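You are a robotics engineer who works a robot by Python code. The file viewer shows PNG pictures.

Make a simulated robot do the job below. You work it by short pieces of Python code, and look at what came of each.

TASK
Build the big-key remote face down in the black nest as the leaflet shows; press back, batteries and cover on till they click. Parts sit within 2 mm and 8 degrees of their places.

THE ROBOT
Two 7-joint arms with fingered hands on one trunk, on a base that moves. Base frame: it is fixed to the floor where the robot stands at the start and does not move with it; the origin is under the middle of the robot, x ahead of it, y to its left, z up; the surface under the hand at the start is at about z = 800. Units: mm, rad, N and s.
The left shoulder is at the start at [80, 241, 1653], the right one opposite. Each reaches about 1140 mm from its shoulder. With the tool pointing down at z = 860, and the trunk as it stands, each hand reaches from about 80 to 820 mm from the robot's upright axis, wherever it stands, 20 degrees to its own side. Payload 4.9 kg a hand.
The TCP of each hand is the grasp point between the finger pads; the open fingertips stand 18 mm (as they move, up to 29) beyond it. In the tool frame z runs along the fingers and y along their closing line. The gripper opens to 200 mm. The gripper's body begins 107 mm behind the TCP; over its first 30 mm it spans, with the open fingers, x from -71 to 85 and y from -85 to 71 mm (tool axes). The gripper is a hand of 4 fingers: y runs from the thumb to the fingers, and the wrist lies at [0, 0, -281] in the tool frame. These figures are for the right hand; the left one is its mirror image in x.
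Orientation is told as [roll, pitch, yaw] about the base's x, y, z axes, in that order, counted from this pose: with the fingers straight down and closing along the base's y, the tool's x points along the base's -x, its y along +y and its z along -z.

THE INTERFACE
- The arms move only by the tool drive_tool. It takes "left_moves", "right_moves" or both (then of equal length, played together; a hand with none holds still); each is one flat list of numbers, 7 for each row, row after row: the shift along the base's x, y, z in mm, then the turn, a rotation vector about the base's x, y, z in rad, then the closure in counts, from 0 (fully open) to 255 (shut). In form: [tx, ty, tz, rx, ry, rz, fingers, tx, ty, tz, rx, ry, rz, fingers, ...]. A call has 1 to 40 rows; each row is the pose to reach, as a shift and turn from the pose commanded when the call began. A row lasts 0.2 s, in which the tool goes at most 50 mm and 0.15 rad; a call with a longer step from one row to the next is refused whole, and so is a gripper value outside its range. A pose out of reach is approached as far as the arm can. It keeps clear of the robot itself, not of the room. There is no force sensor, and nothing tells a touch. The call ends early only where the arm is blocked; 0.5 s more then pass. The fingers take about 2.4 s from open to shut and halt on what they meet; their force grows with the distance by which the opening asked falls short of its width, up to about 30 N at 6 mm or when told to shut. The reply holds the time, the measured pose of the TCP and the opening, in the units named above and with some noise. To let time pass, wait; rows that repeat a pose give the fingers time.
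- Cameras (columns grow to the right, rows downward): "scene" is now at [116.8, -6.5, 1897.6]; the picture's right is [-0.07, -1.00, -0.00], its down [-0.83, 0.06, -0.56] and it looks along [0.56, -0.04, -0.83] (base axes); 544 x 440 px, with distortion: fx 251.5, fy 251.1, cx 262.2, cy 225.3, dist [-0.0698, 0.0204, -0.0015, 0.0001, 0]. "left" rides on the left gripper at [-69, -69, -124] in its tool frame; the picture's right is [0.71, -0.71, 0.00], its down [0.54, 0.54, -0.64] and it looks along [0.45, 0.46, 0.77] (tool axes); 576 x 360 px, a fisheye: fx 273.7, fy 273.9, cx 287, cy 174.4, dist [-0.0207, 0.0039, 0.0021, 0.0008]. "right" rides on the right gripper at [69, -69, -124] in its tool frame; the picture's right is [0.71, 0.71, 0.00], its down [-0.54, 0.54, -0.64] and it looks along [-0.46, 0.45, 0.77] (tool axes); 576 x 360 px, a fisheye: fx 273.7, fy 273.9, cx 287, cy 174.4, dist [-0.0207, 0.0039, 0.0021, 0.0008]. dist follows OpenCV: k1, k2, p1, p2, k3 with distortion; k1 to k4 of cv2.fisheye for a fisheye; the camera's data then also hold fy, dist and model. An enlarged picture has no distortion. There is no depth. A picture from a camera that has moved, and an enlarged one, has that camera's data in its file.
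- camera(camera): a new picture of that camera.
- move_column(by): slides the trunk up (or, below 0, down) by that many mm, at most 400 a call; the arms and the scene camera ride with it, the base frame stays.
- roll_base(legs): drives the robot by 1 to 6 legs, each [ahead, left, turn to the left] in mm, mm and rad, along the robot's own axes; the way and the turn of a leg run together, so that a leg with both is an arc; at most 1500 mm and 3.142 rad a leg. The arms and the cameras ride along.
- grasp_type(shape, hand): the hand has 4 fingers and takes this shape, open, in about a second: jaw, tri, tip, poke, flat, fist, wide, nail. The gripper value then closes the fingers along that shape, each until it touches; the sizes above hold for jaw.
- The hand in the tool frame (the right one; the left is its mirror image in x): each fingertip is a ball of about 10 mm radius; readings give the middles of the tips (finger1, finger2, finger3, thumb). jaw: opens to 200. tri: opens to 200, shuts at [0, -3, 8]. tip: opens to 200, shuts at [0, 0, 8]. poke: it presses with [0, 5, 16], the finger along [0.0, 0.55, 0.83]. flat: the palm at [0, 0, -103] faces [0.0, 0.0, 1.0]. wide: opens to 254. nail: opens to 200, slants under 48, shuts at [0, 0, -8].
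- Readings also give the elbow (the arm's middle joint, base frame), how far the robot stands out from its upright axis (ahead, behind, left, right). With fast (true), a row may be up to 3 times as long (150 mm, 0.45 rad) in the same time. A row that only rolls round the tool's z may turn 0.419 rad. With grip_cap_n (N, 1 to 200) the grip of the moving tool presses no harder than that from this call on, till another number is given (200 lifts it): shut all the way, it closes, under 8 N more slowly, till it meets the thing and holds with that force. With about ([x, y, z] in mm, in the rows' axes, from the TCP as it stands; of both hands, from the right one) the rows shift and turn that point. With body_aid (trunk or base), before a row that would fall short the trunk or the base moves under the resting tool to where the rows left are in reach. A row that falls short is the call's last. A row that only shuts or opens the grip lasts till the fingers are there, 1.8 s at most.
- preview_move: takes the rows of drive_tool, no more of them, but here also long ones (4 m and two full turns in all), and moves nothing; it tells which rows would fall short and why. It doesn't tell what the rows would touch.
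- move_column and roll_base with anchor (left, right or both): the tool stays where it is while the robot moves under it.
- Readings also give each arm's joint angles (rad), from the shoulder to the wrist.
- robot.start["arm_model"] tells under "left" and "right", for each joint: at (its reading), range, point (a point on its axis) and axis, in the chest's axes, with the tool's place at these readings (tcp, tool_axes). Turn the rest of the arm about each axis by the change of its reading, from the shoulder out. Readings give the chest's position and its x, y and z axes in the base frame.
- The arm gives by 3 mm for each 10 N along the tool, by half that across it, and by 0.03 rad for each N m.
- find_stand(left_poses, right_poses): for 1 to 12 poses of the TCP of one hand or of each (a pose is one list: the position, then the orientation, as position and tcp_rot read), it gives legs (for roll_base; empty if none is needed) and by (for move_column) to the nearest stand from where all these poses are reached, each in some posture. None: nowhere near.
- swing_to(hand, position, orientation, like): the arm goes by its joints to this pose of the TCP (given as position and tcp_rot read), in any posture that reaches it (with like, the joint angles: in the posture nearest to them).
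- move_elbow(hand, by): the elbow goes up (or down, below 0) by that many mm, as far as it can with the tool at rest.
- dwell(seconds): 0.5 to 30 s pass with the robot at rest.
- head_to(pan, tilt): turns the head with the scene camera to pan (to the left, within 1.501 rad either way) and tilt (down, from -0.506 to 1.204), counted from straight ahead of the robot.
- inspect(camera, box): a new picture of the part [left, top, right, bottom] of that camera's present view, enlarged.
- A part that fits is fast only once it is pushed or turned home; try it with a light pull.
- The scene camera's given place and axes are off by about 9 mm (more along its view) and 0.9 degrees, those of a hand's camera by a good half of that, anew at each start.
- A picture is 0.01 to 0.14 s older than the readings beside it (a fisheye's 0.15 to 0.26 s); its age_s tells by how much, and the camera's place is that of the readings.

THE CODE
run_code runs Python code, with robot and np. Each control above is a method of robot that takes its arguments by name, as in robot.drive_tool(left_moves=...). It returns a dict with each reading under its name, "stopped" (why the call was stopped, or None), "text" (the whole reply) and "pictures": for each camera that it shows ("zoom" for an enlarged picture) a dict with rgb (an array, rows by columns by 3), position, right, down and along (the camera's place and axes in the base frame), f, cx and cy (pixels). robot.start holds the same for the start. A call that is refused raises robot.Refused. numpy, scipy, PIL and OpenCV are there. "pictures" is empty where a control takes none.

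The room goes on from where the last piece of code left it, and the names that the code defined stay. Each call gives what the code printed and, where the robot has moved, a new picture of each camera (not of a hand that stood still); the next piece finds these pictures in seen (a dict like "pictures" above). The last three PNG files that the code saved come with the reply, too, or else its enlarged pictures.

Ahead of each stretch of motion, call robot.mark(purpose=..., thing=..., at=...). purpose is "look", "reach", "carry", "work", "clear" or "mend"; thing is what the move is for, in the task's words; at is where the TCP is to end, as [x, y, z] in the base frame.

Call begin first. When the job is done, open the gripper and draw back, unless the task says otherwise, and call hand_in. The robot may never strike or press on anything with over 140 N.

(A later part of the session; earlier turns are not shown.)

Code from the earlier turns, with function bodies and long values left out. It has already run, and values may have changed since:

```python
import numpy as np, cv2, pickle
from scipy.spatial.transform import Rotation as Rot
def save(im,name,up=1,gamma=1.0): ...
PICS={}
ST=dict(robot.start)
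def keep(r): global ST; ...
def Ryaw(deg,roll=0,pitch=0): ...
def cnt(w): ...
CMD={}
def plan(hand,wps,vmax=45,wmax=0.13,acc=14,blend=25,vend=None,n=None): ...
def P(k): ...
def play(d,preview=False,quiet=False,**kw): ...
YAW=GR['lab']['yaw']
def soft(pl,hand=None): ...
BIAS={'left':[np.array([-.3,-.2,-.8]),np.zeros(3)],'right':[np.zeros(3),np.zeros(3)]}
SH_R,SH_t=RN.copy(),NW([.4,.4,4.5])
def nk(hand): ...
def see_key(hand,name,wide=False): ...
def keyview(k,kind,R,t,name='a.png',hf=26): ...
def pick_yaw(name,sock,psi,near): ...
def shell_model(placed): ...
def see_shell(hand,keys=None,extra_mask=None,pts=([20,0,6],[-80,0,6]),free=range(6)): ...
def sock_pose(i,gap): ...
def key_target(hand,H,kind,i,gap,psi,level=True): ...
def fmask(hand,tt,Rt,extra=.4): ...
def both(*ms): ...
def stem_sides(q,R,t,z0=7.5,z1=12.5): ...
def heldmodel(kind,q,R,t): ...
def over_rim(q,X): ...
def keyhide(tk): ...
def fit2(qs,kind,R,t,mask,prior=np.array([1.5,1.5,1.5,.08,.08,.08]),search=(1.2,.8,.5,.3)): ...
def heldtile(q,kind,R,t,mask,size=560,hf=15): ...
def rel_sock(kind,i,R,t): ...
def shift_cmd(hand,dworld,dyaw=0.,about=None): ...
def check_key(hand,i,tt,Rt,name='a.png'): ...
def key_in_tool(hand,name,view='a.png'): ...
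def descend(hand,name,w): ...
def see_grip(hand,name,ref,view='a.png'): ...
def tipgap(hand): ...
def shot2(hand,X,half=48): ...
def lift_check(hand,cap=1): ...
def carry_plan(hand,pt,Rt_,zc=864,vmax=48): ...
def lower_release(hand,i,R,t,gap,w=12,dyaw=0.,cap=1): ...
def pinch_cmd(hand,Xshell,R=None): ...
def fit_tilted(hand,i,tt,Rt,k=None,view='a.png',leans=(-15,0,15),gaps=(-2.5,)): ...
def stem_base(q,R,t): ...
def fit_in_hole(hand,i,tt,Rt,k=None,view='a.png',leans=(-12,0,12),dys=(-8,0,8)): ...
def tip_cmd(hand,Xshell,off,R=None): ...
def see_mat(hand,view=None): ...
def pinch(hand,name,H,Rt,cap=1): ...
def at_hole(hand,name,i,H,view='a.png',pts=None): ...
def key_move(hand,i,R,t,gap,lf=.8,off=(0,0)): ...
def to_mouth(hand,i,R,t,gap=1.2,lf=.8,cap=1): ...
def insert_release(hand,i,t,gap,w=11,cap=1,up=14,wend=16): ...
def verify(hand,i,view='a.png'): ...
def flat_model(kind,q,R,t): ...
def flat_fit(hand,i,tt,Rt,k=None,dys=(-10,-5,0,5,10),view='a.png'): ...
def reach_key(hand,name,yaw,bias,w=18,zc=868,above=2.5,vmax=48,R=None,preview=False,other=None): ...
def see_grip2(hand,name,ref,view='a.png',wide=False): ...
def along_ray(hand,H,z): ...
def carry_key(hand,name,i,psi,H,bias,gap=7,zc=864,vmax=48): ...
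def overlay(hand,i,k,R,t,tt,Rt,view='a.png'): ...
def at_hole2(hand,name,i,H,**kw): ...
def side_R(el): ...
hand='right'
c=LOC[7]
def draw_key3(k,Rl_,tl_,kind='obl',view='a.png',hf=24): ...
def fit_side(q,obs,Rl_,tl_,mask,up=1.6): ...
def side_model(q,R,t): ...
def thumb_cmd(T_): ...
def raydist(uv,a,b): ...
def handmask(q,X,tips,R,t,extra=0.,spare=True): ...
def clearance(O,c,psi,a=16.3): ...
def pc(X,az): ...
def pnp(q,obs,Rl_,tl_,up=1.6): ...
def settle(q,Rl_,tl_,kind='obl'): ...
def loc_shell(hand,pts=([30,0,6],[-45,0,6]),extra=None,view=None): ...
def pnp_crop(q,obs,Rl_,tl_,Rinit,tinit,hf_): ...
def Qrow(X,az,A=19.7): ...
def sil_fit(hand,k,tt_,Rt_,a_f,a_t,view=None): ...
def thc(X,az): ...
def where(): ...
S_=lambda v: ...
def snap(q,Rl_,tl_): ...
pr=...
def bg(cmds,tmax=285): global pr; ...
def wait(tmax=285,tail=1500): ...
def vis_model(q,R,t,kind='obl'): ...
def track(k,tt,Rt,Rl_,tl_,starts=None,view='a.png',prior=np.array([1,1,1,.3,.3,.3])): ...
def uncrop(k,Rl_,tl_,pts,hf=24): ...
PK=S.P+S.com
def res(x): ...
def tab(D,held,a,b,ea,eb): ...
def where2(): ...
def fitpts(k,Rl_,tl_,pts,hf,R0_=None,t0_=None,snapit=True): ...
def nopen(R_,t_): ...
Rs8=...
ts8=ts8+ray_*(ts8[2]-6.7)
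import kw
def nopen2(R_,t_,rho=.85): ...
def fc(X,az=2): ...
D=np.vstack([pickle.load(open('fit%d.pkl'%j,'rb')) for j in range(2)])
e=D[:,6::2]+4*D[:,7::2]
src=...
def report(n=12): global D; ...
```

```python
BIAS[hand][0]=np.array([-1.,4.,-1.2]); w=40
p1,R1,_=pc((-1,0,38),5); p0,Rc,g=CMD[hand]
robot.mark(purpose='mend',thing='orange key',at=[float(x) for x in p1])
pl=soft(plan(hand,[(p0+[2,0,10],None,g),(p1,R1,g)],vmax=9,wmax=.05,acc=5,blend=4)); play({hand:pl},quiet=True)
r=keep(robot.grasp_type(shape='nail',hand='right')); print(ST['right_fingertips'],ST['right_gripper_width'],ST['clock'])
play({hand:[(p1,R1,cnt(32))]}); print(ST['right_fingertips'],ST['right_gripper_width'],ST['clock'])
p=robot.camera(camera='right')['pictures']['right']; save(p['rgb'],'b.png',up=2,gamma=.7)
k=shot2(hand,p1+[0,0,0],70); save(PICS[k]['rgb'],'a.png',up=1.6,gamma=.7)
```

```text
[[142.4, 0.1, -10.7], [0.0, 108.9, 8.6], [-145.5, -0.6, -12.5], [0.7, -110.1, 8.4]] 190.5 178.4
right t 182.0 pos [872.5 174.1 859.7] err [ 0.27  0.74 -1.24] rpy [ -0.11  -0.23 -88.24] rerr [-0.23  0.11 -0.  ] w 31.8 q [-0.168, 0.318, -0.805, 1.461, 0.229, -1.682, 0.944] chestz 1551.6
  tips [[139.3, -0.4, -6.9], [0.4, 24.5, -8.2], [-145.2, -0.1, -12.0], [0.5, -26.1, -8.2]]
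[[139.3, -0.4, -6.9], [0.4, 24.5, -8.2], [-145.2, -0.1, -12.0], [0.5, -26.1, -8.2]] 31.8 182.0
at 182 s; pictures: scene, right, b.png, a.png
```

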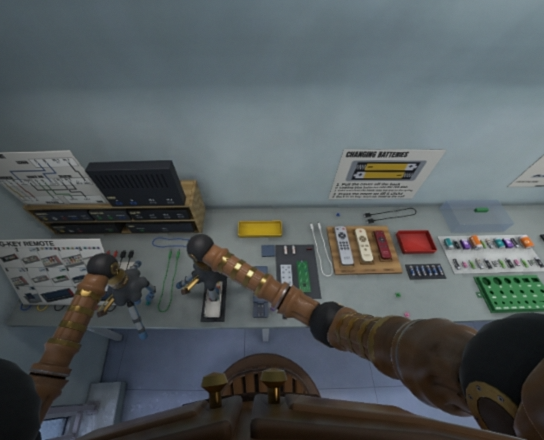

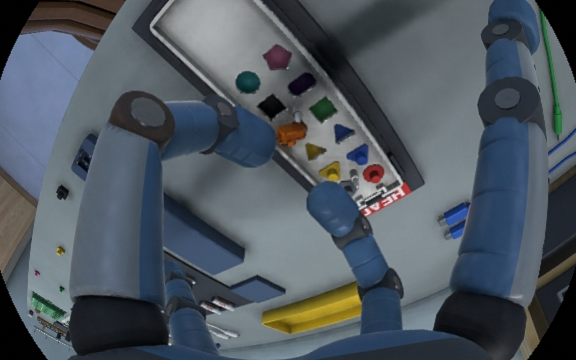

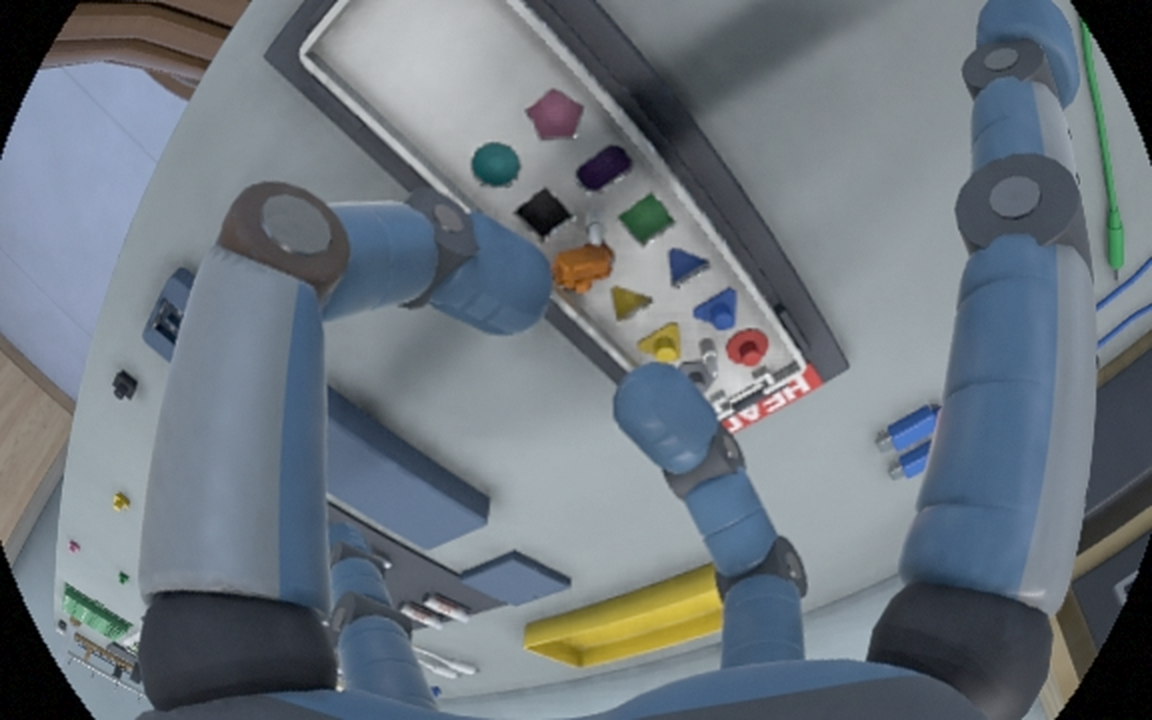

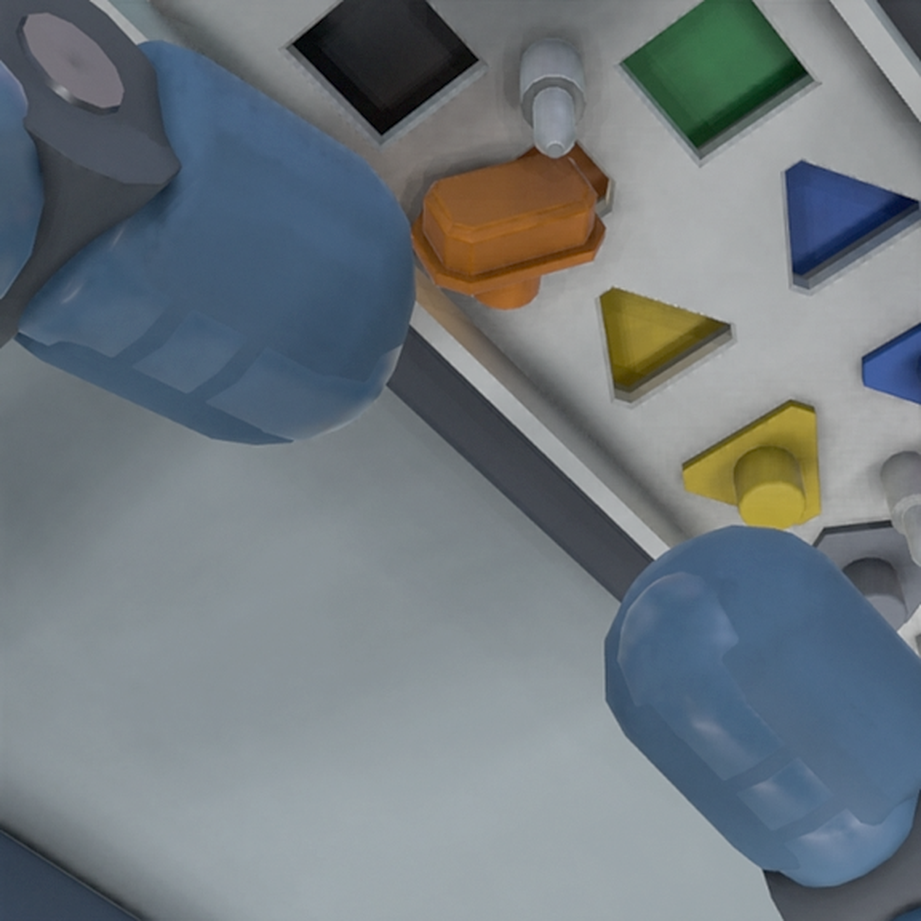

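```python
w=32; FO=np.array([.4,24.5,-8.2])
def fc(X,az=3,up_thumb=2.,side=1.5):
    R_=Rot.from_rotvec(SH_R[:,1]*np.radians(up_thumb)-SH_R[:,0]*np.radians(side)).as_matrix()@Ryaw(az-90+np.degrees(YAW)); return tip_cmd(hand,c+np.array(X),FO,R_),R_,cnt(w)
def fingermask(q,X,tips,R,t,rad=14.5,pad=0.):
    ok=np.ones(len(X),bool); d=X-q['position']; D=np.linalg.norm(d,axis=1); d=d/D[:,None]; nail=tips[1][2]<0
    for tip,sl,sg in [(tips[1],70 if nail else 49,1),(tips[3],65 if nail else 32,-1)]:
        ax=np.array([0,sg*np.sin(np.radians(sl)),-np.cos(np.radians(sl))]); a=np.array([0,tip[1],tip[2]])+2.5*ax; b=a+27*ax; c_=b+45*np.array([0,sg*.5,-.86])
        for pt,rr in [(a+(b-a)*s,13.2+pad) for s in (0,.2,.4,.7,1)]+[(b+(c_-b)*s,14.5+pad) for s in (.25,.5,.75,1)]:
            v=t+R@pt-q['position']; al=d@v; ok&=~((np.linalg.norm(v-d*al[:,None],axis=1)<rr)&(al<D+5))
    return ok
pt_,R_,_=fc((20.5,1,17.5)); T_=np.array(ST[hand+'_fingertips']); print([np.round(pt_+BIAS[hand][0]+R_@v,0) for v in T_])
```

```text
[array([869., 316., 827.]), array([893., 177., 831.]), array([868.,  31., 839.]), array([843., 177., 833.])]
at 182 s; pictures: none, as the robot has not moved
```

```python
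def handmask(q,X,tips,R,t,extra=0.,spare=True):
    ok=np.ones(len(X),bool); d=X-q['position']; D=np.linalg.norm(d,axis=1); d=d/D[:,None]; S=[]; nail=tips[1][2]<0
    for tip,sl,sg,ou in ([(tips[1],70,1,3.),(tips[3],62,-1,3.)] if nail else [(tips[1],49,1,3.6),(tips[3],32,-1,2.9)]):
        s,c_=np.sin(np.radians(sl)),np.cos(np.radians(sl)); ax=np.array([0,sg*s,-c_]); a=np.array([0,tip[1]+sg*ou,tip[2]-.2]); b=a+25*ax; e=b+45*np.array([0,sg*.6,-.8])
        S+=[(a+ax*l,12.5) for l in (0,4,8,13,18)]+[(b,13.5)]+[(b+(e-b)*u,13.5) for u in (.2,.4,.6,.8,1)]
        e2=np.array([0,sg*55,-108.]); S+=[(e+(e2-e)*u,16) for u in (.25,.5,.75,1)]
    if spare:
        for tip in (tips[0],tips[2]):
            b=np.array([np.sign(tip[0])*55,0,-108.]); S+=[(tip+(b-tip)*u,15) for u in np.linspace(0,1,12)]
    for pt,rr in S:
        v=t+R@pt-q['position']; al=d@v; ok&=~((np.linalg.norm(v-d*al[:,None],axis=1)<rr+extra+.5)&(al<D+3)&(al>0))
    return ok
pl=soft(plan(hand,[fc((21,1,18.5))],vmax=10,wmax=.03,acc=4,vend=2.5)); play({hand:pl}); print(len(pl)); tt,Rt=where2()
k=shot2(hand,SH_t+SH_R@(ts8+[4,-2,2]),50); draw_key3(k,Rs8,ts8,hf=26)
```

```text
right t 183.8 pos [869.9 173.4 825.2] err [-0.08  1.16 -0.94] rpy [ -2.06  -1.2  -89.95] rerr [ 0.19 -0.01  0.25] w 32.2 q [-0.201, 0.335, -0.791, 1.353, 0.253, -1.627, 0.97] chestz 1551.6
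  tips [[144.3, 0.0, -11.6], [-0.2, 25.5, -7.8], [-145.2, -0.1, -12.0], [0.5, -26.1, -8.2]]
8
shell seen off by [-0.07 -1.04  0.15] [-0.13 -0.16  0.16] {'n': 441, 'med': 0.035, 'inl': 0.95}
bias [-1.    5.51 -1.15] [0.3  0.12 0.07]
finger [21.95  1.95 18.08] [-0.2 25.5 -7.8] thumb [-29.57  -0.09  20.44]
at 184 s; pictures: scene, right, a.png
```

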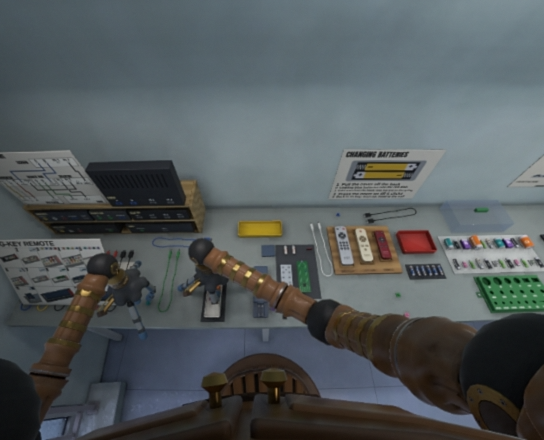

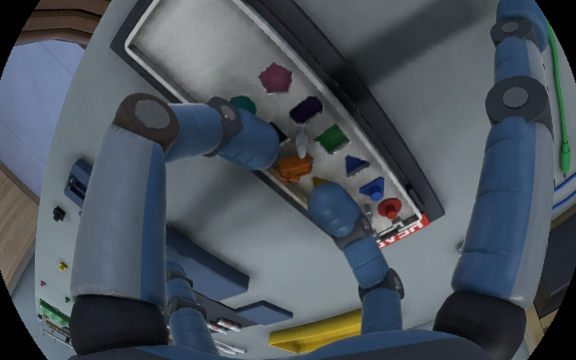

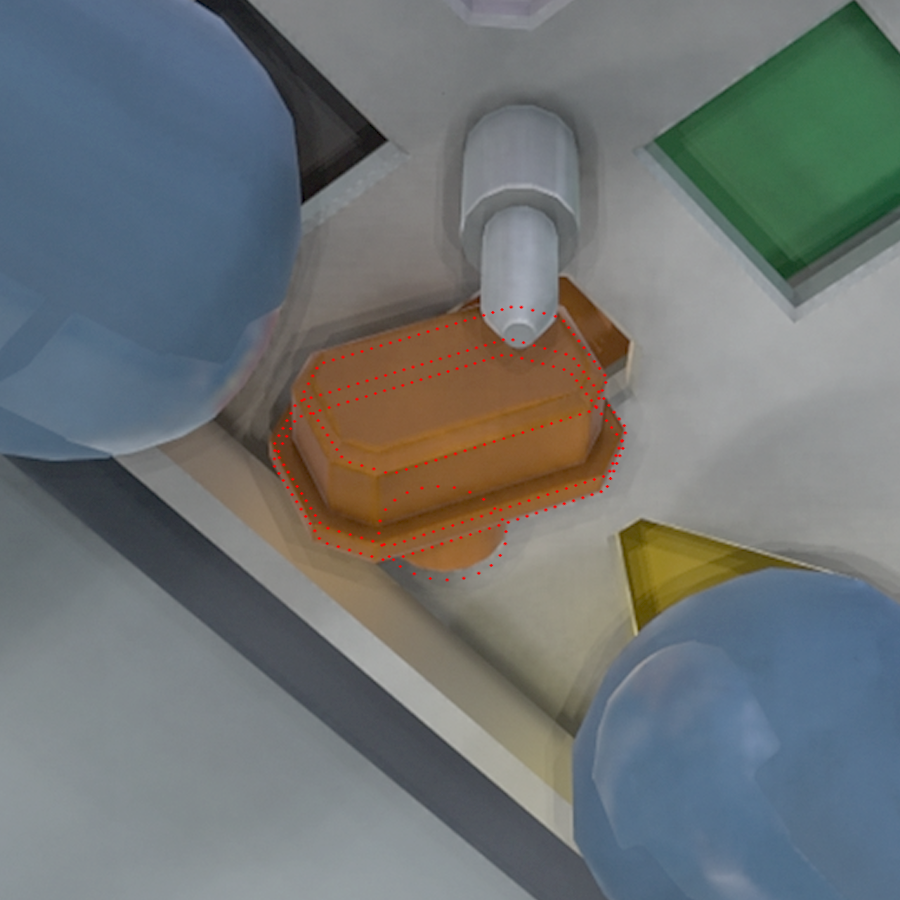

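```python
FO=np.array(ST[hand+'_fingertips'])[1].copy()
pl=soft(plan(hand,[fc((20,1,13.6))],vmax=2.5,wmax=.03,acc=2.5,vend=2)); play({hand:pl}); print(len(pl)); tt,Rt=where2()
k=shot2(hand,SH_t+SH_R@(ts8+[4,-2,2]),50); draw_key3(k,Rs8,ts8,hf=26)
```

```text
right t 184.9 pos [867.6 172.  820.9] err [-0.4   0.6  -0.71] rpy [ -2.06  -1.15 -90.01] rerr [ 0.25 -0.01  0.2 ] w 32.1 q [-0.199, 0.33, -0.791, 1.347, 0.248, -1.618, 0.969] chestz 1551.6
  tips [[144.3, 0.0, -11.6], [-0.3, 24.6, -7.7], [-145.2, -0.1, -12.0], [0.5, -26.1, -8.2]]
5
shell seen off by [-0.41 -1.55 -1.07] [-0.42  0.07  0.09] {'n': 259, 'med': 0.046, 'inl': 0.81}
bias [-0.85  7.27 -0.16] [ 0.61 -0.1   0.09]
finger [19.15  2.58 14.56] [-0.3 24.6 -7.7] thumb [-31.48   0.66  16.8 ]
at 187 s; pictures: scene, right, a.png
```

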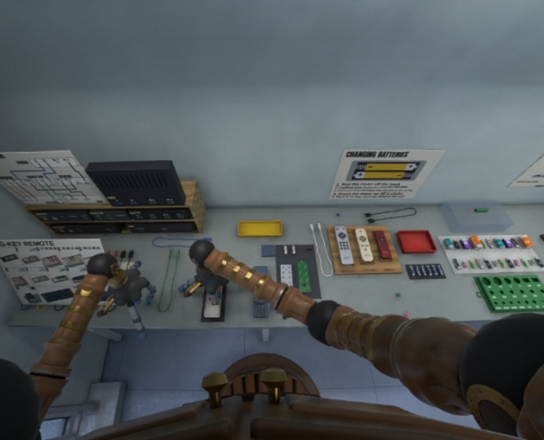

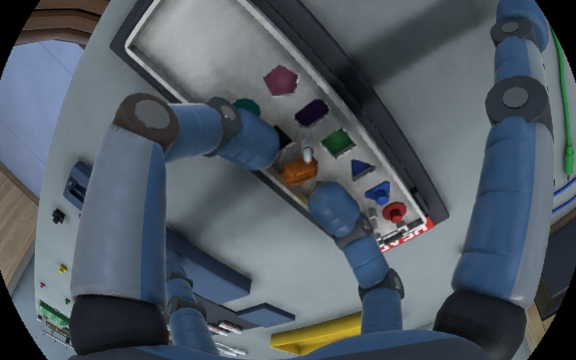

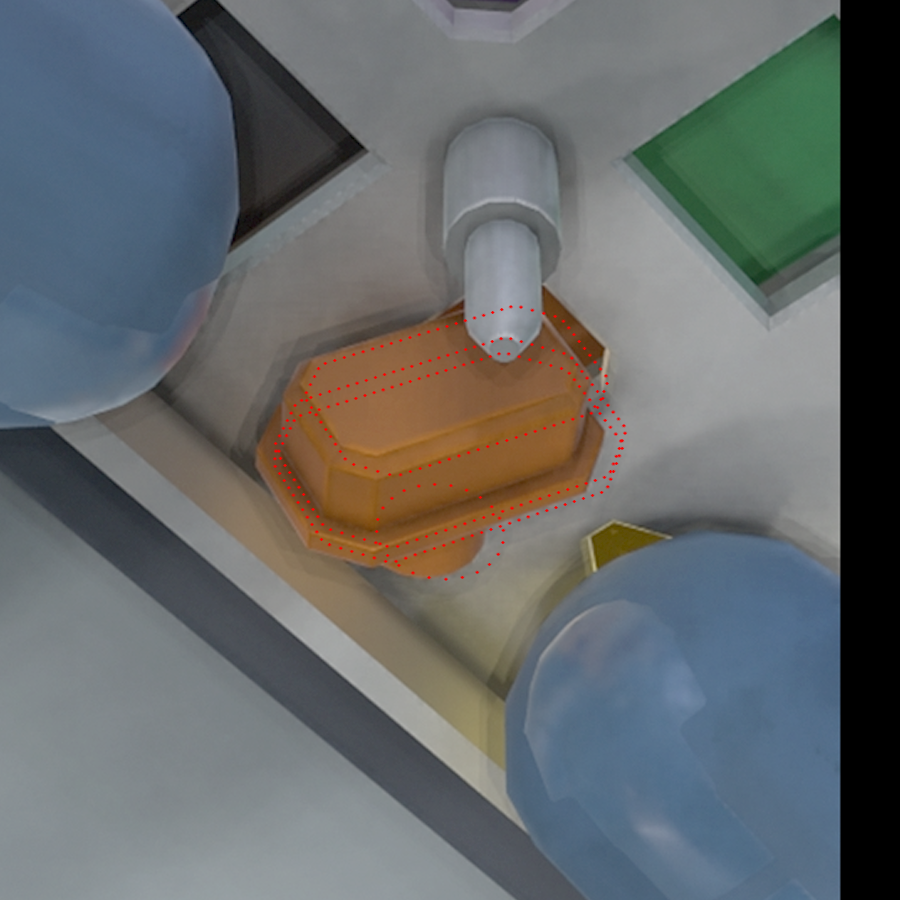

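```python
BIAS[hand]=[np.array([-1.,5.,-1.]),np.zeros(3)]
def where3(view=None):
    tt,Rt=loc_shell(hand,pts=([35,12,6],[-25,12,6],[-85,0,6]),view=view); T_=np.array(ST[hand+'_fingertips']); print('finger',SH_R.T@(tt+Rt@T_[1]-SH_t)-c,T_[1],'thumb',SH_R.T@(tt+Rt@T_[3]-SH_t)-c); return tt,Rt
tt,Rt=where3('b.png')
k=shot2(hand,SH_t+SH_R@(ts8+[2,0,2]),50); draw_key3(k,Rs8,ts8,hf=26)
```

```text
shell seen off by [-0.41  1.05 -0.58] [-0.01  0.01 -0.01] {'n': 575, 'med': 0.029, 'inl': 0.98}
bias [-0.83  4.23 -0.52] [ 0.21 -0.    0.18]
finger [19.34 -0.37 14.16] [-0.3 24.6 -7.7] thumb [-31.28  -2.36  16.48]
at 189 s; pictures: a.png
```

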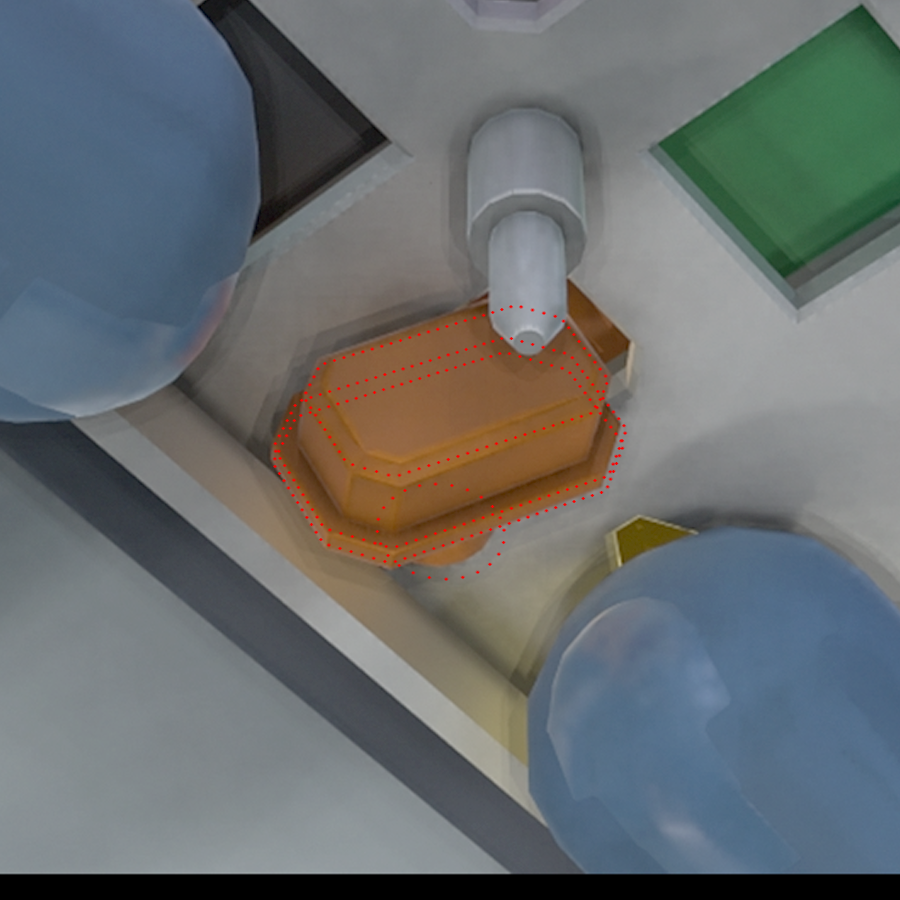

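```python
k_a=k; k=shot2(hand,SH_t+SH_R@(ts8+[2,0,2]),50); draw_key3(k,Rs8,ts8,hf=18); print(np.abs(cv2.GaussianBlur(PICS[k]['rgb'].astype(float)-PICS[k_a]['rgb'],(0,0),2)).max())
```

```text
4.560012496001594
at 189 s; pictures: a.png
```

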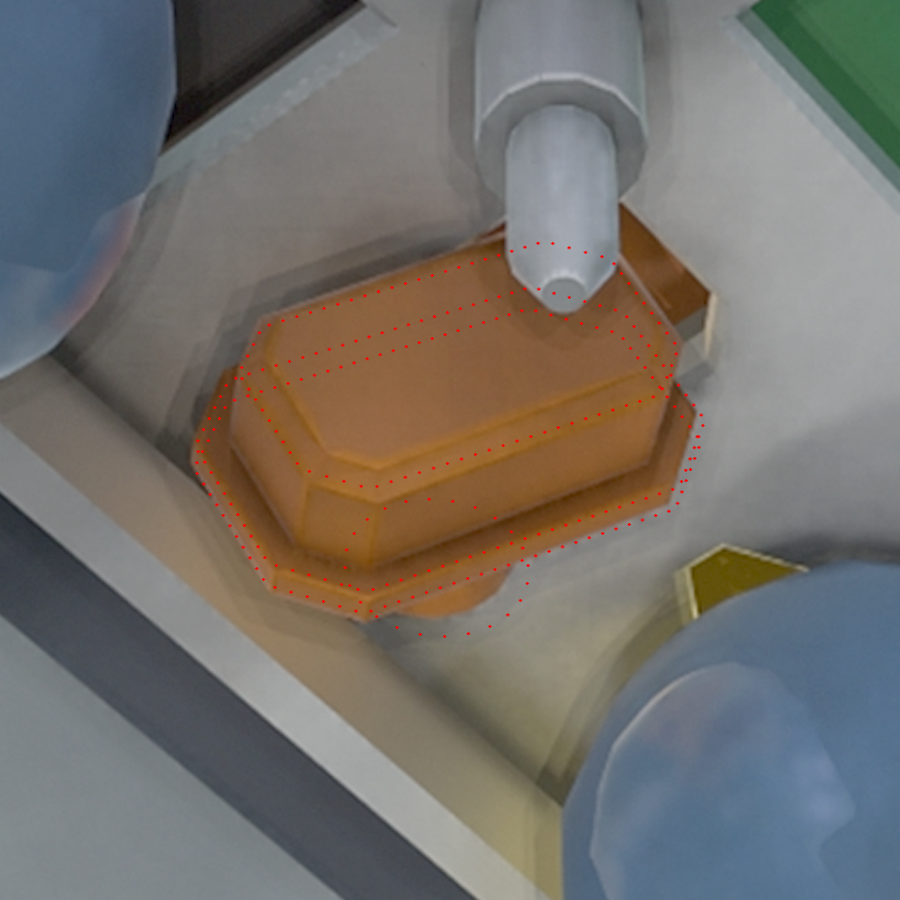

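```python
FO=np.array(ST[hand+'_fingertips'])[1].copy()
pl=soft(plan(hand,[fc((14.6,-.2,14.0))],vmax=1.5,wmax=.03,acc=2,vend=2)); play({hand:pl}); print(len(pl)); tt,Rt=where3()
k=shot2(hand,SH_t+SH_R@(ts8+[2,0,2]),50); draw_key3(k,Rs8,ts8,hf=22)
```

```text
right t 190.4 pos [863.  174.  820.2] err [-0.28  2.11 -1.25] rpy [ -2.06  -1.15 -90.01] rerr [ 0.25 -0.01  0.2 ] w 31.9 q [-0.202, 0.323, -0.792, 1.353, 0.244, -1.618, 0.974] chestz 1551.6
  tips [[144.3, 0.0, -11.6], [-1.1, 25.7, -8.5], [-145.2, -0.1, -12.0], [0.5, -26.1, -8.2]]
6
shell seen off by [ 0.7  -1.31 -0.28] [-0.03  0.    0.07] {'n': 415, 'med': 0.034, 'inl': 0.95}
bias [-1.51  6.59 -0.79] [0.22 0.   0.17]
finger [14.96  1.44 14.51] [-1.1 25.7 -8.5] thumb [-36.82   0.19  16.05]
at 192 s; pictures: scene, right, a.png
```

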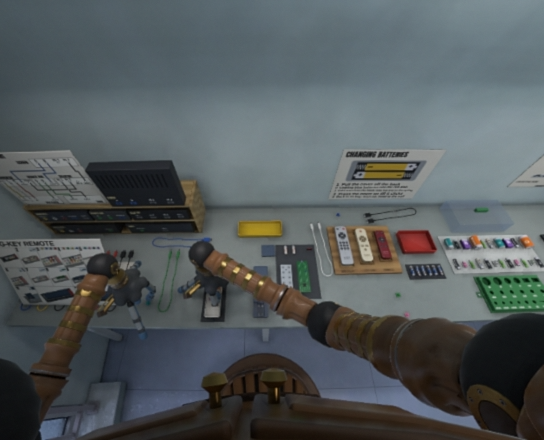

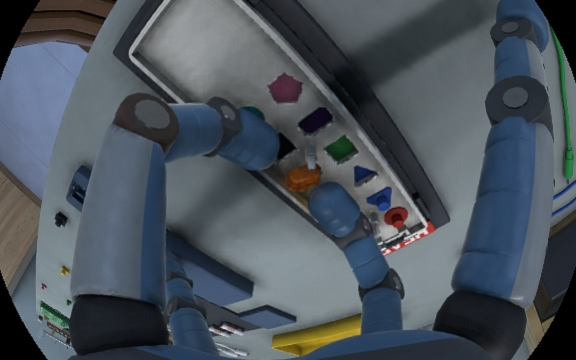

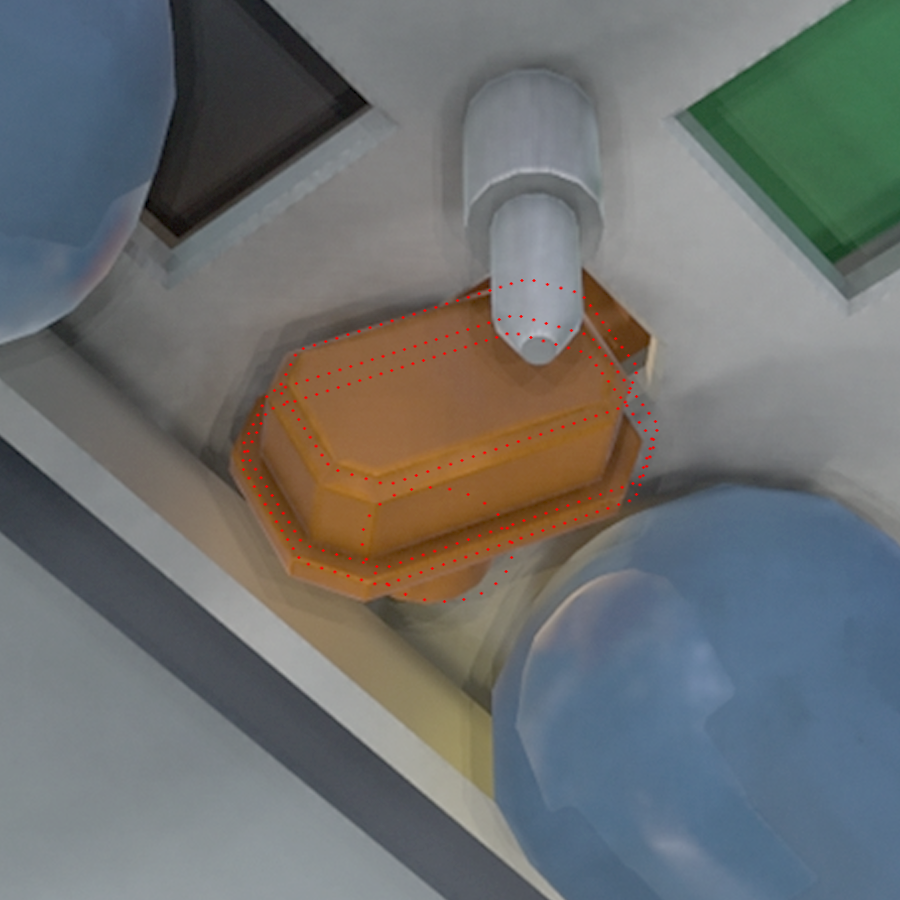

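```python
FO=np.array(ST[hand+'_fingertips'])[1].copy(); p0,Rc,g=CMD[hand]
pl=soft(plan(hand,[(p0+SH_R@[-4,.5,.2],None,g)],vmax=1.3,wmax=.03,acc=2,vend=2)); play({hand:pl}); print(len(pl)); tt,Rt=where3()
k=shot2(hand,SH_t+SH_R@(ts8+[0,0,2]),50); draw_key3(k,Rs8,ts8,hf=22)
```

```text
right t 193.5 pos [857.9 174.  820.8] err [-1.41  1.38 -0.85] rpy [ -2.18  -1.26 -89.95] rerr [0.13 0.1  0.25] w 31.9 q [-0.202, 0.314, -0.794, 1.365, 0.239, -1.623, 0.979] chestz 1551.6
  tips [[144.3, 0.0, -11.6], [-1.1, 25.7, -8.5], [-145.2, -0.1, -12.0], [0.5, -26.1, -8.2]]
6
shell seen off by [-0.33  2.15 -0.15] [-0.05  0.13  0.1 ] {'n': 480, 'med': 0.037, 'inl': 0.93}
bias [-1.7   4.95 -1.14] [ 0.19 -0.07  0.15]
finger [10.85  0.3  14.39] [-1.1 25.7 -8.5] thumb [-40.94  -0.94  15.87]
at 195 s; pictures: scene, right, a.png
```

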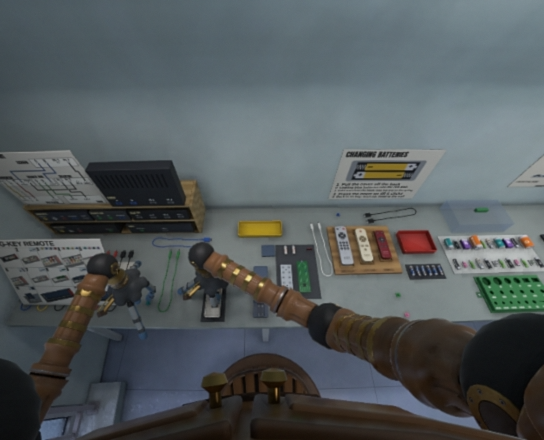

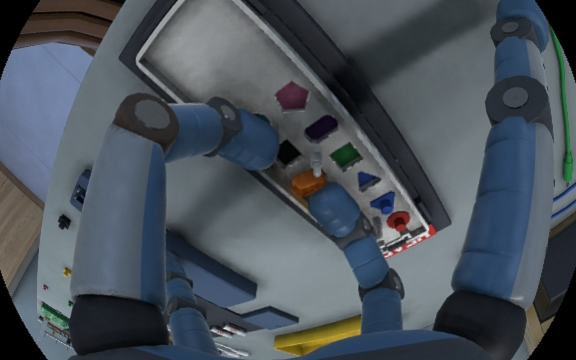

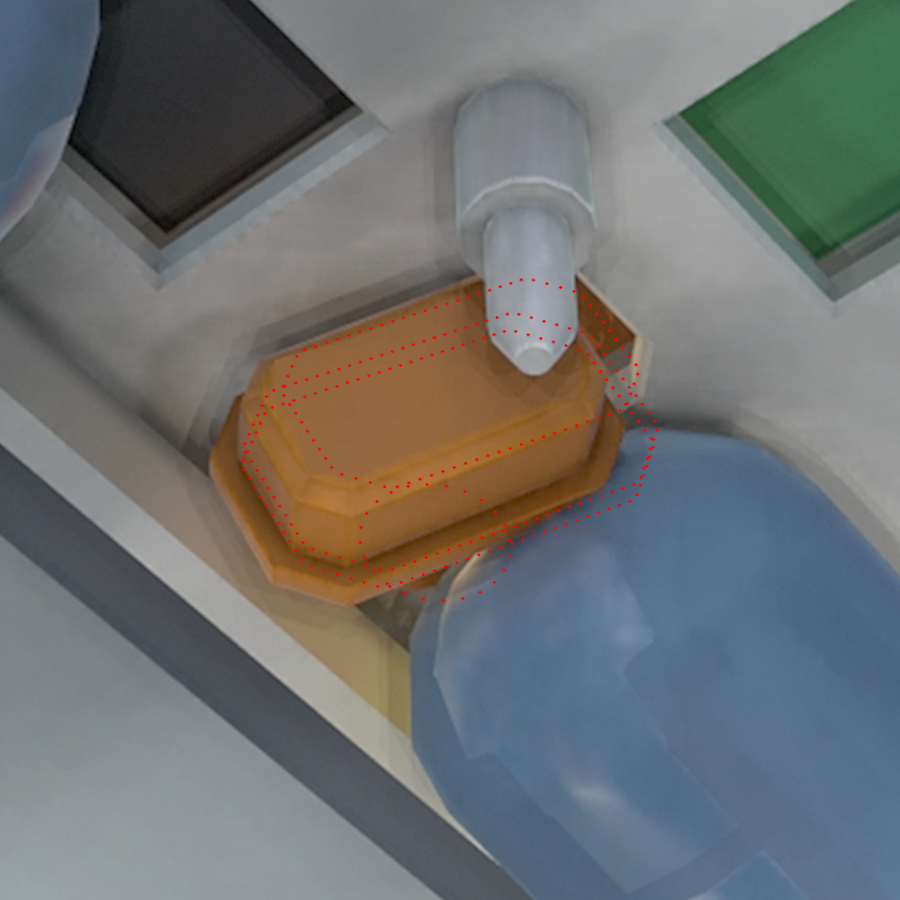

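```python
def depth_scan(R_,t_,zs):
    q=P(k); ray_=SH_R.T@(SH_t+SH_R@t_-q['position']); ray_/=-ray_[2]; ts=[t_+ray_*(t_[2]-z) for z in zs]; pen=kw.Sim([R_]*len(ts),ts,.3,.85).pen0; print(np.round(pen,1)); return ts[int(np.argmax(pen>.15))]
Rs9,ts9=fitpts(k,Rs8,ts8,[((4.85,6.5,.8),(355,512)),((2.84,8.5,.8),(302,505)),((-2.84,8.5,.8),(243,418)),((4.85,-6.5,.8),(595,425)),((4.85,6.5,5),(348,567)),((2.84,8.5,5),(293,557)),((4.85,-6.5,5),(590,462)),((6.35,7.11,5),(350,588)),((3.46,10,5),(272,572)),((-3.46,10,5),(210,462)),((6.35,-7.11,5),(608,473)),((3.46,-10,5),(624,420)),((6.35,7.11,6.3),(348,605))],22,snapit=False)
ts9=depth_scan(Rs9,ts9,np.arange(11,5,-.25)); print(ts9-c, 'stem end',ts9+Rs9[:,2]*13.2-c); draw_key3(k,Rs9,ts9,hf=22)
b=SH_R.T@(tt+Rt@np.array(ST[hand+'_fingertips'])[1]-SH_t); d=np.linalg.norm(ts9+PK@Rs9.T-b,axis=1); print(d.min(),PK[d.argmin()])
```

```text
[-0.  4. -2. -0.  0. -2. -2. -3.  1. -1.  1. -4. -4.  2.  2.  3.  0. -1. -1. -0. -0.  5.  2. -1.  2.  1.]
by size [-5.9  0.7  8.2]
[ 1.6  1.   0.8  0.5  0.2 -0.  -0.2 -0.8 -1.1 -1.  -1.7 -2.7 -3.7 -4.7]
t [-5.9  0.7  8.2] stem [ 0.7  -0.65 -0.28] long [-0.49 -0.73  0.47]
tip 1 8.4 [ 6.4 -5.1  6.3]
tip 3 30.9 [-2.5  7.7  0. ]
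[-0.4 -0.3 -0.3 -0.2 -0.1 -0.1 -0.   0.1  0.1  0.2  0.3  0.3  0.4  0.6  0.8  1.1  1.3  1.6  1.9  2.1  2.4  2.6  2.9  3.1]
[-6.25  0.96  8.75] stem end [ 3.01 -7.67  5.  ]
8.382300118437698 [ 6.35 -5.08  6.3 ]
at 195 s; pictures: a.png
```

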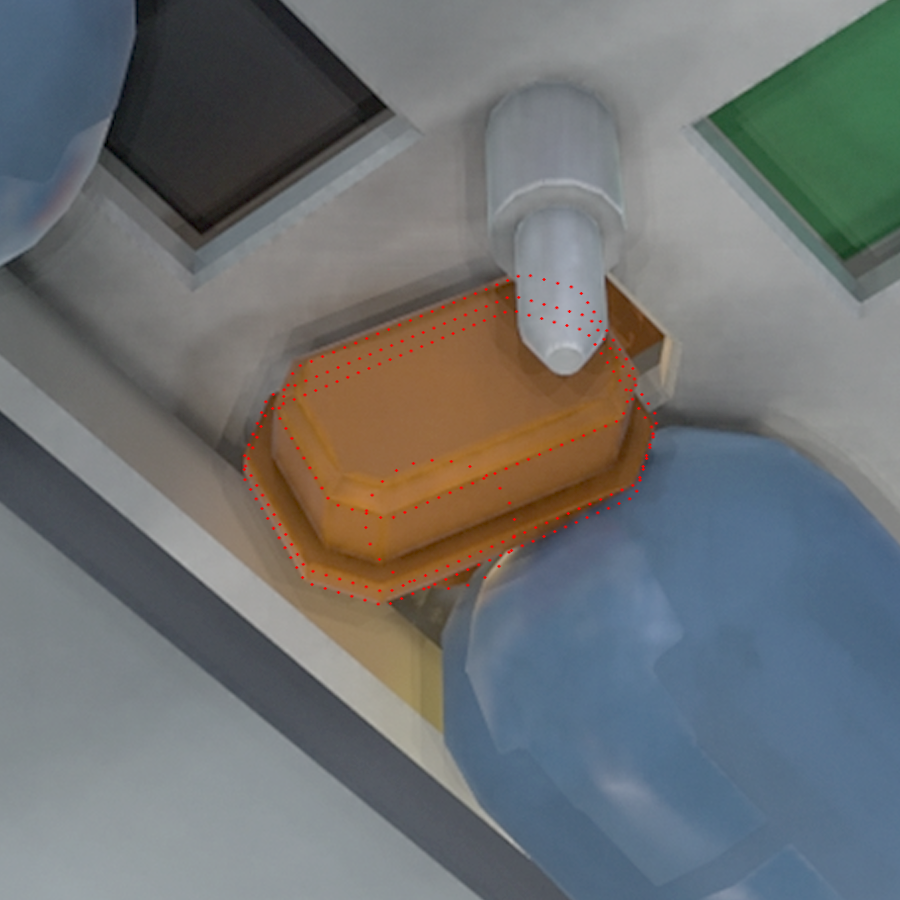

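```python
pickle.dump(nopen2(Rs9,ts9),open('kcur.pkl','wb'))
src='''
from kx import *
R0,t0=pickle.load(open('kcur.pkl','rb')); S0=[12.5,.3,14.7]
def path(p):
    T=p.reshape(-1,3); T=np.vstack([np.array(S0)+[.1,0,0],S0,T,T[-1]+[1,0,3]]); return np.array([Qt(t,183,40) for t in T])
def ok(W):
    s=np.linspace(0,1,6)[:,None]; b=balls(W)[:,1]+[2,0,0]
    return all(clear(a+(e-a)*s).min()>2.2 for a,e in zip(b,b[1:]))
def ens(PP,rng,noise=0.,**k):
    B=len(PP); W=np.array([path(p) for p in PP]); W[:,2:]+=noise*rng.normal(size=(B,1,6))*[.6,.8,.5,0,0,0]; mf=np.where(rng.random(B)<.7,rng.uniform(.13,.26,B),rng.uniform(.26,.7,B)); mc=rng.uniform(.05,.25,B)
    R,t,f,tr,b=run(W,R0,t0,mf,np.exp(rng.uniform(np.log(.1),0,B)),10.,rng.uniform(.5,1.1,B),rng.uniform(0,.2,B),speed=.17,settle=700,kk=rng.uniform(.2,.7,B),rc=rng.uniform(11.8,12.4,B),off=rng.uniform(1.6,3.1,B),mc=mc,stiff=2.,**k)
    return np.c_[PP,mf,mc,f,t-c,R[:,:,2],R[:,:,1]],tr
def score(D):
    n=D.shape[1]-12; f,up,lz=D[:,n+2],D[:,n+8],D[:,n+11]; t=D[:,n+3:n+6]
    return np.where(up>.88,1,np.where(up>.75,.75,np.where((np.abs(lz)<.1)&(up>0),.5,np.where(up<-.45,-.6,.25*up))))-.25*np.maximum(0,f-1.)-.03*np.maximum(0,np.linalg.norm(t-[-10,0,4],axis=1)-8),up
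if __name__=='__main__':
    mode=sys.argv[1]; rng=np.random.default_rng(len(mode))
    M0={'a':[8,-1,19, 2,-3,22, -5,-3,24],'bb':[11,3,17, 6,5,17, 1,5,20]}
    if os.path.exists('cem9_%s.pkl'%mode): m,C=pickle.load(open('cem9_%s.pkl'%mode,'rb'))
    else: m=np.array(M0[mode],float); C=np.diag(np.array([2.5,2.5,1.8]*3)**2.)
    for it in range(int(sys.argv[2])):
        PP=[]
        while len(PP)<130:
            p=rng.multivariate_normal(m,C)
            if ok(path(p)): PP.append(p)
        PP=np.array(PP); D,_=ens(np.repeat(PP,3,0),rng,1.); s,up=score(D); s=s.reshape(-1,3).mean(1); j=np.argsort(-s)[:20]; E=PP[j]; C=.55*C+.4*((E-m).T@(E-m))/len(E); m=E.mean(0); g=up>.85; fl=(np.abs(D[:,-1])<.1)&(up>0)&(up<.5)
        print(it,round(s.mean(),2),round(s[j].mean(),2),'up',round(g.mean(),2),'flat',round(fl.mean(),2),'down',round((up<-.45).mean(),2),'f',round(np.median(D[:,-10]),1),np.round(m,1).tolist(),np.round(np.median(D[fl,-9:-3],0),1) if fl.any() else '',flush=True); pickle.dump((m,C),open('cem9_%s.pkl'%mode,'wb'))
'''
open('kx2.py','w').write(src); bg([['kx2.py','a',6],['kx2.py','bb',6]],290)
```

```text
[ 0.08 -0.    0.08 -0.06 -0.03  0.05]
0 None 0 0.24 0.5 up 0.06 flat 0.59 down 0.0 f 0.7 [6.1, 0.2, 18.7, 1.4, -2.7, 21.9, -4.4, -2.8, 24.4] [-17.7  -0.6   6.5   0.6  -0.7   0.3]

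1 None 0 0.17 0.58 up 0.09 flat 0.39 down 0.04 f 0.8 [9.2, 3.4, 16.5, 6.2, 4.4, 17.1, 1.1, 3.9, 19.8] [-15.6  -1.5   6.5   0.8  -0.5   0.3]
1 0.28 0.63 up 0.14 flat 0.51 down 0.04 f 0.6 [6.9, 4.0, 16.3, 5.8, 4.1, 17.1, 0.7, 3.2, 20.5] [-16.3  -1.6   6.5   0.8  -0.6   0.3]
at 195 s; pictures: none, as the robot has not moved
```

```python
wait(240,900)
```

```text
0 None 0 0.24 0.5 up 0.06 flat 0.59 down 0.0 f 0.7 [6.1, 0.2, 18.7, 1.4, -2.7, 21.9, -4.4, -2.8, 24.4] [-17.7  -0.6   6.5   0.6  -0.7   0.3]
1 0.37 0.55 up 0.06 flat 0.77 down 0.0 f 0.6 [5.1, 0.8, 18.4, 1.3, -3.2, 22.1, -4.4, -2.9, 24.7] [-17.7  -1.3   6.5   0.7  -0.7   0.3]
2 0.39 0.55 up 0.09 flat 0.82 down 0.01 f 0.6 [5.2, 1.1, 18.5, 1.5, -3.4, 22.4, -3.7, -2.5, 25.3] [-17.8  -1.4   6.5   0.7  -0.7   0.3]

1 None 0 0.17 0.58 up 0.09 flat 0.39 down 0.04 f 0.8 [9.2, 3.4, 16.5, 6.2, 4.4, 17.1, 1.1, 3.9, 19.8] [-15.6  -1.5   6.5   0.8  -0.5   0.3]
1 0.28 0.63 up 0.14 flat 0.51 down 0.04 f 0.6 [6.9, 4.0, 16.3, 5.8, 4.1, 17.1, 0.7, 3.2, 20.5] [-16.3  -1.6   6.5   0.8  -0.6   0.3]
2 0.43 0.71 up 0.19 flat 0.64 down 0.01 f 0.6 [5.8, 5.0, 16.1, 5.1, 5.0, 17.0, 0.1, 2.2, 21.1] [-16.2  -1.7   6.5   0.7  -0.6   0.3]

at 195 s; pictures: none, as the robot has not moved
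```

```python
for p_ in pr: p_.kill()
FO=np.array(ST[hand+'_fingertips'])[1].copy(); p0,Rc,g=CMD[hand]
pl=soft(plan(hand,[(p0+SH_R@[-5.2,2.2,3.4],None,g)],vmax=1.4,wmax=.03,acc=2,vend=2)); play({hand:pl},quiet=True); print(len(pl)); tt,Rt=where3()
k=shot2(hand,SH_t+SH_R@(ts9+[-2,0,2]),50); draw_key3(k,Rs9,ts9,hf=24)
```

```text
7
shell seen off by [-1.26  0.29 -0.32] [-0.09  0.01 -0.02] {'n': 624, 'med': 0.027, 'inl': 0.95}
bias [-0.97  5.09 -0.94] [0.17 0.05 0.23]
finger [ 6.38  2.72 17.94] [-1.1 25.7 -8.5] thumb [-45.4    1.41  19.52]
at 199 s; pictures: scene, right, a.png
```

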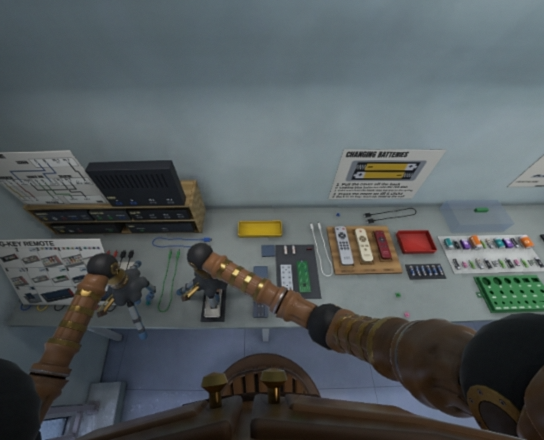

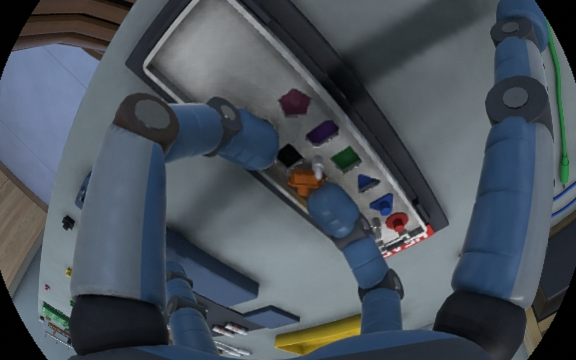

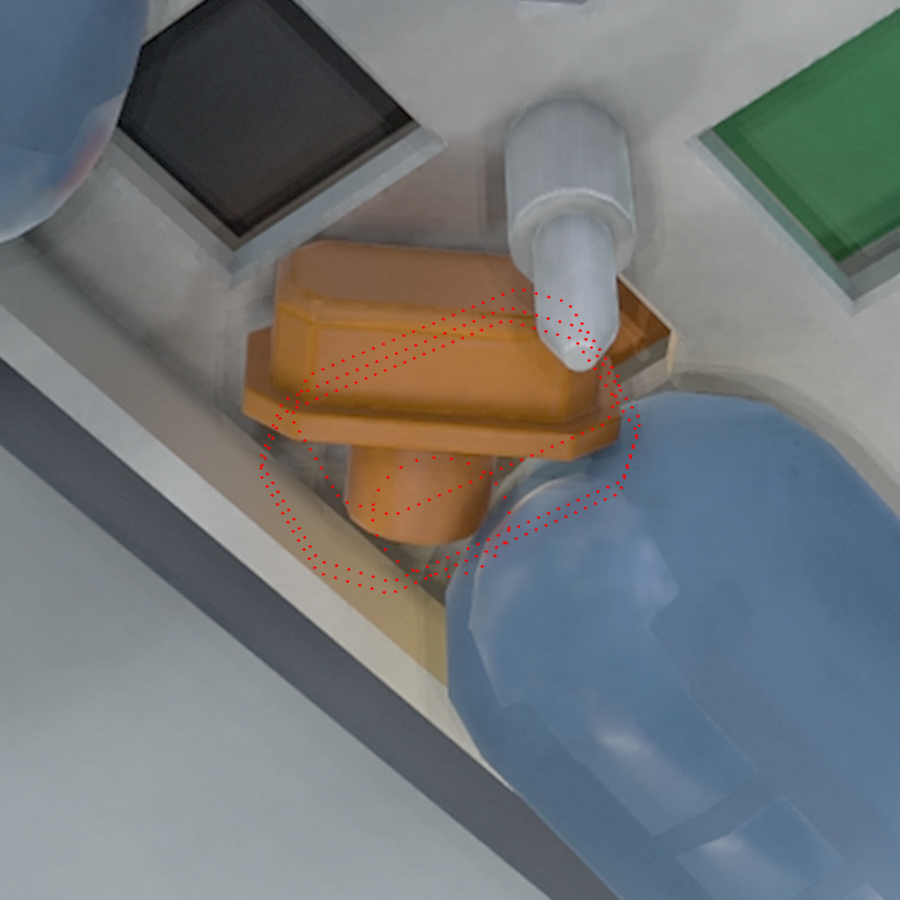

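```python
Rs10,ts10=fitpts(k,Rs9,ts9,[((4.85,6.5,.8),(313,325)),((2.84,8.5,.8),(278,300)),((-2.84,8.5,.8),(277,262)),((4.85,6.5,5),(310,402)),((2.84,8.5,5),(272,392)),((4.85,-6.5,5),(565,425)),((6.35,7.11,5),(295,415)),((3.46,10,5),(244,392)),((-3.46,10,5),(246,335)),((6.35,-7.11,5),(570,437)),((3.46,-10,5),(620,415)),((6.35,7.11,6.3),(293,440)),((6.35,-7.11,6.3),(568,460)),((3.46,10,6.3),(243,413))],24,snapit=False)
ts10=depth_scan(Rs10,ts10,np.arange(11,5,-.25)); print(ts10-c, 'stem end',ts10+Rs10[:,2]*13.2-c,'com',ts10+Rs10[:,2]*4.9-c); draw_key3(k,Rs10,ts10,hf=22)
b=SH_R.T@(tt+Rt@np.array(ST[hand+'_fingertips'])[1]-SH_t); d=np.linalg.norm(ts10+PK@Rs10.T-b,axis=1); print(d.min(),PK[d.argmin()])
```

```text
[ 1.  3. -1.  6.  1.  4. -1.  1. -1. -4. -3. -1.  1.  0. -1. -2.  0. -0.  1. -0.  2.  1.  1. -1.  1. -0. -1. -1.]
by size [-11.    3.7   6.8]
[-0.4  0.2  0.7  0.9  1.4  0.8 -0.2 -1.  -1.1 -1.1 -1.1 -1.1 -1.1 -1. ]
t [-11.    3.7   6.8] stem [ 0.68 -0.68  0.27] long [-0.7  -0.71 -0.01]
tip 1 10.0 [ 4.2 -9.3  6.3]
tip 3 30.3 [2.8 8.5 0.8]
[-4.  -3.8 -3.5 -3.3 -3.  -2.8 -2.5 -2.3 -2.  -1.8 -1.5 -1.3 -1.  -0.8 -0.5 -0.3 -0.   0.2  0.5  0.7  1.   1.2  1.5  1.7]
[-10.99   3.63   6.75] stem end [-1.99 -5.33 10.35] com [-7.65  0.3   8.09]
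9.97297587211899 [ 4.18 -9.28  6.3 ]
at 199 s; pictures: a.png
```

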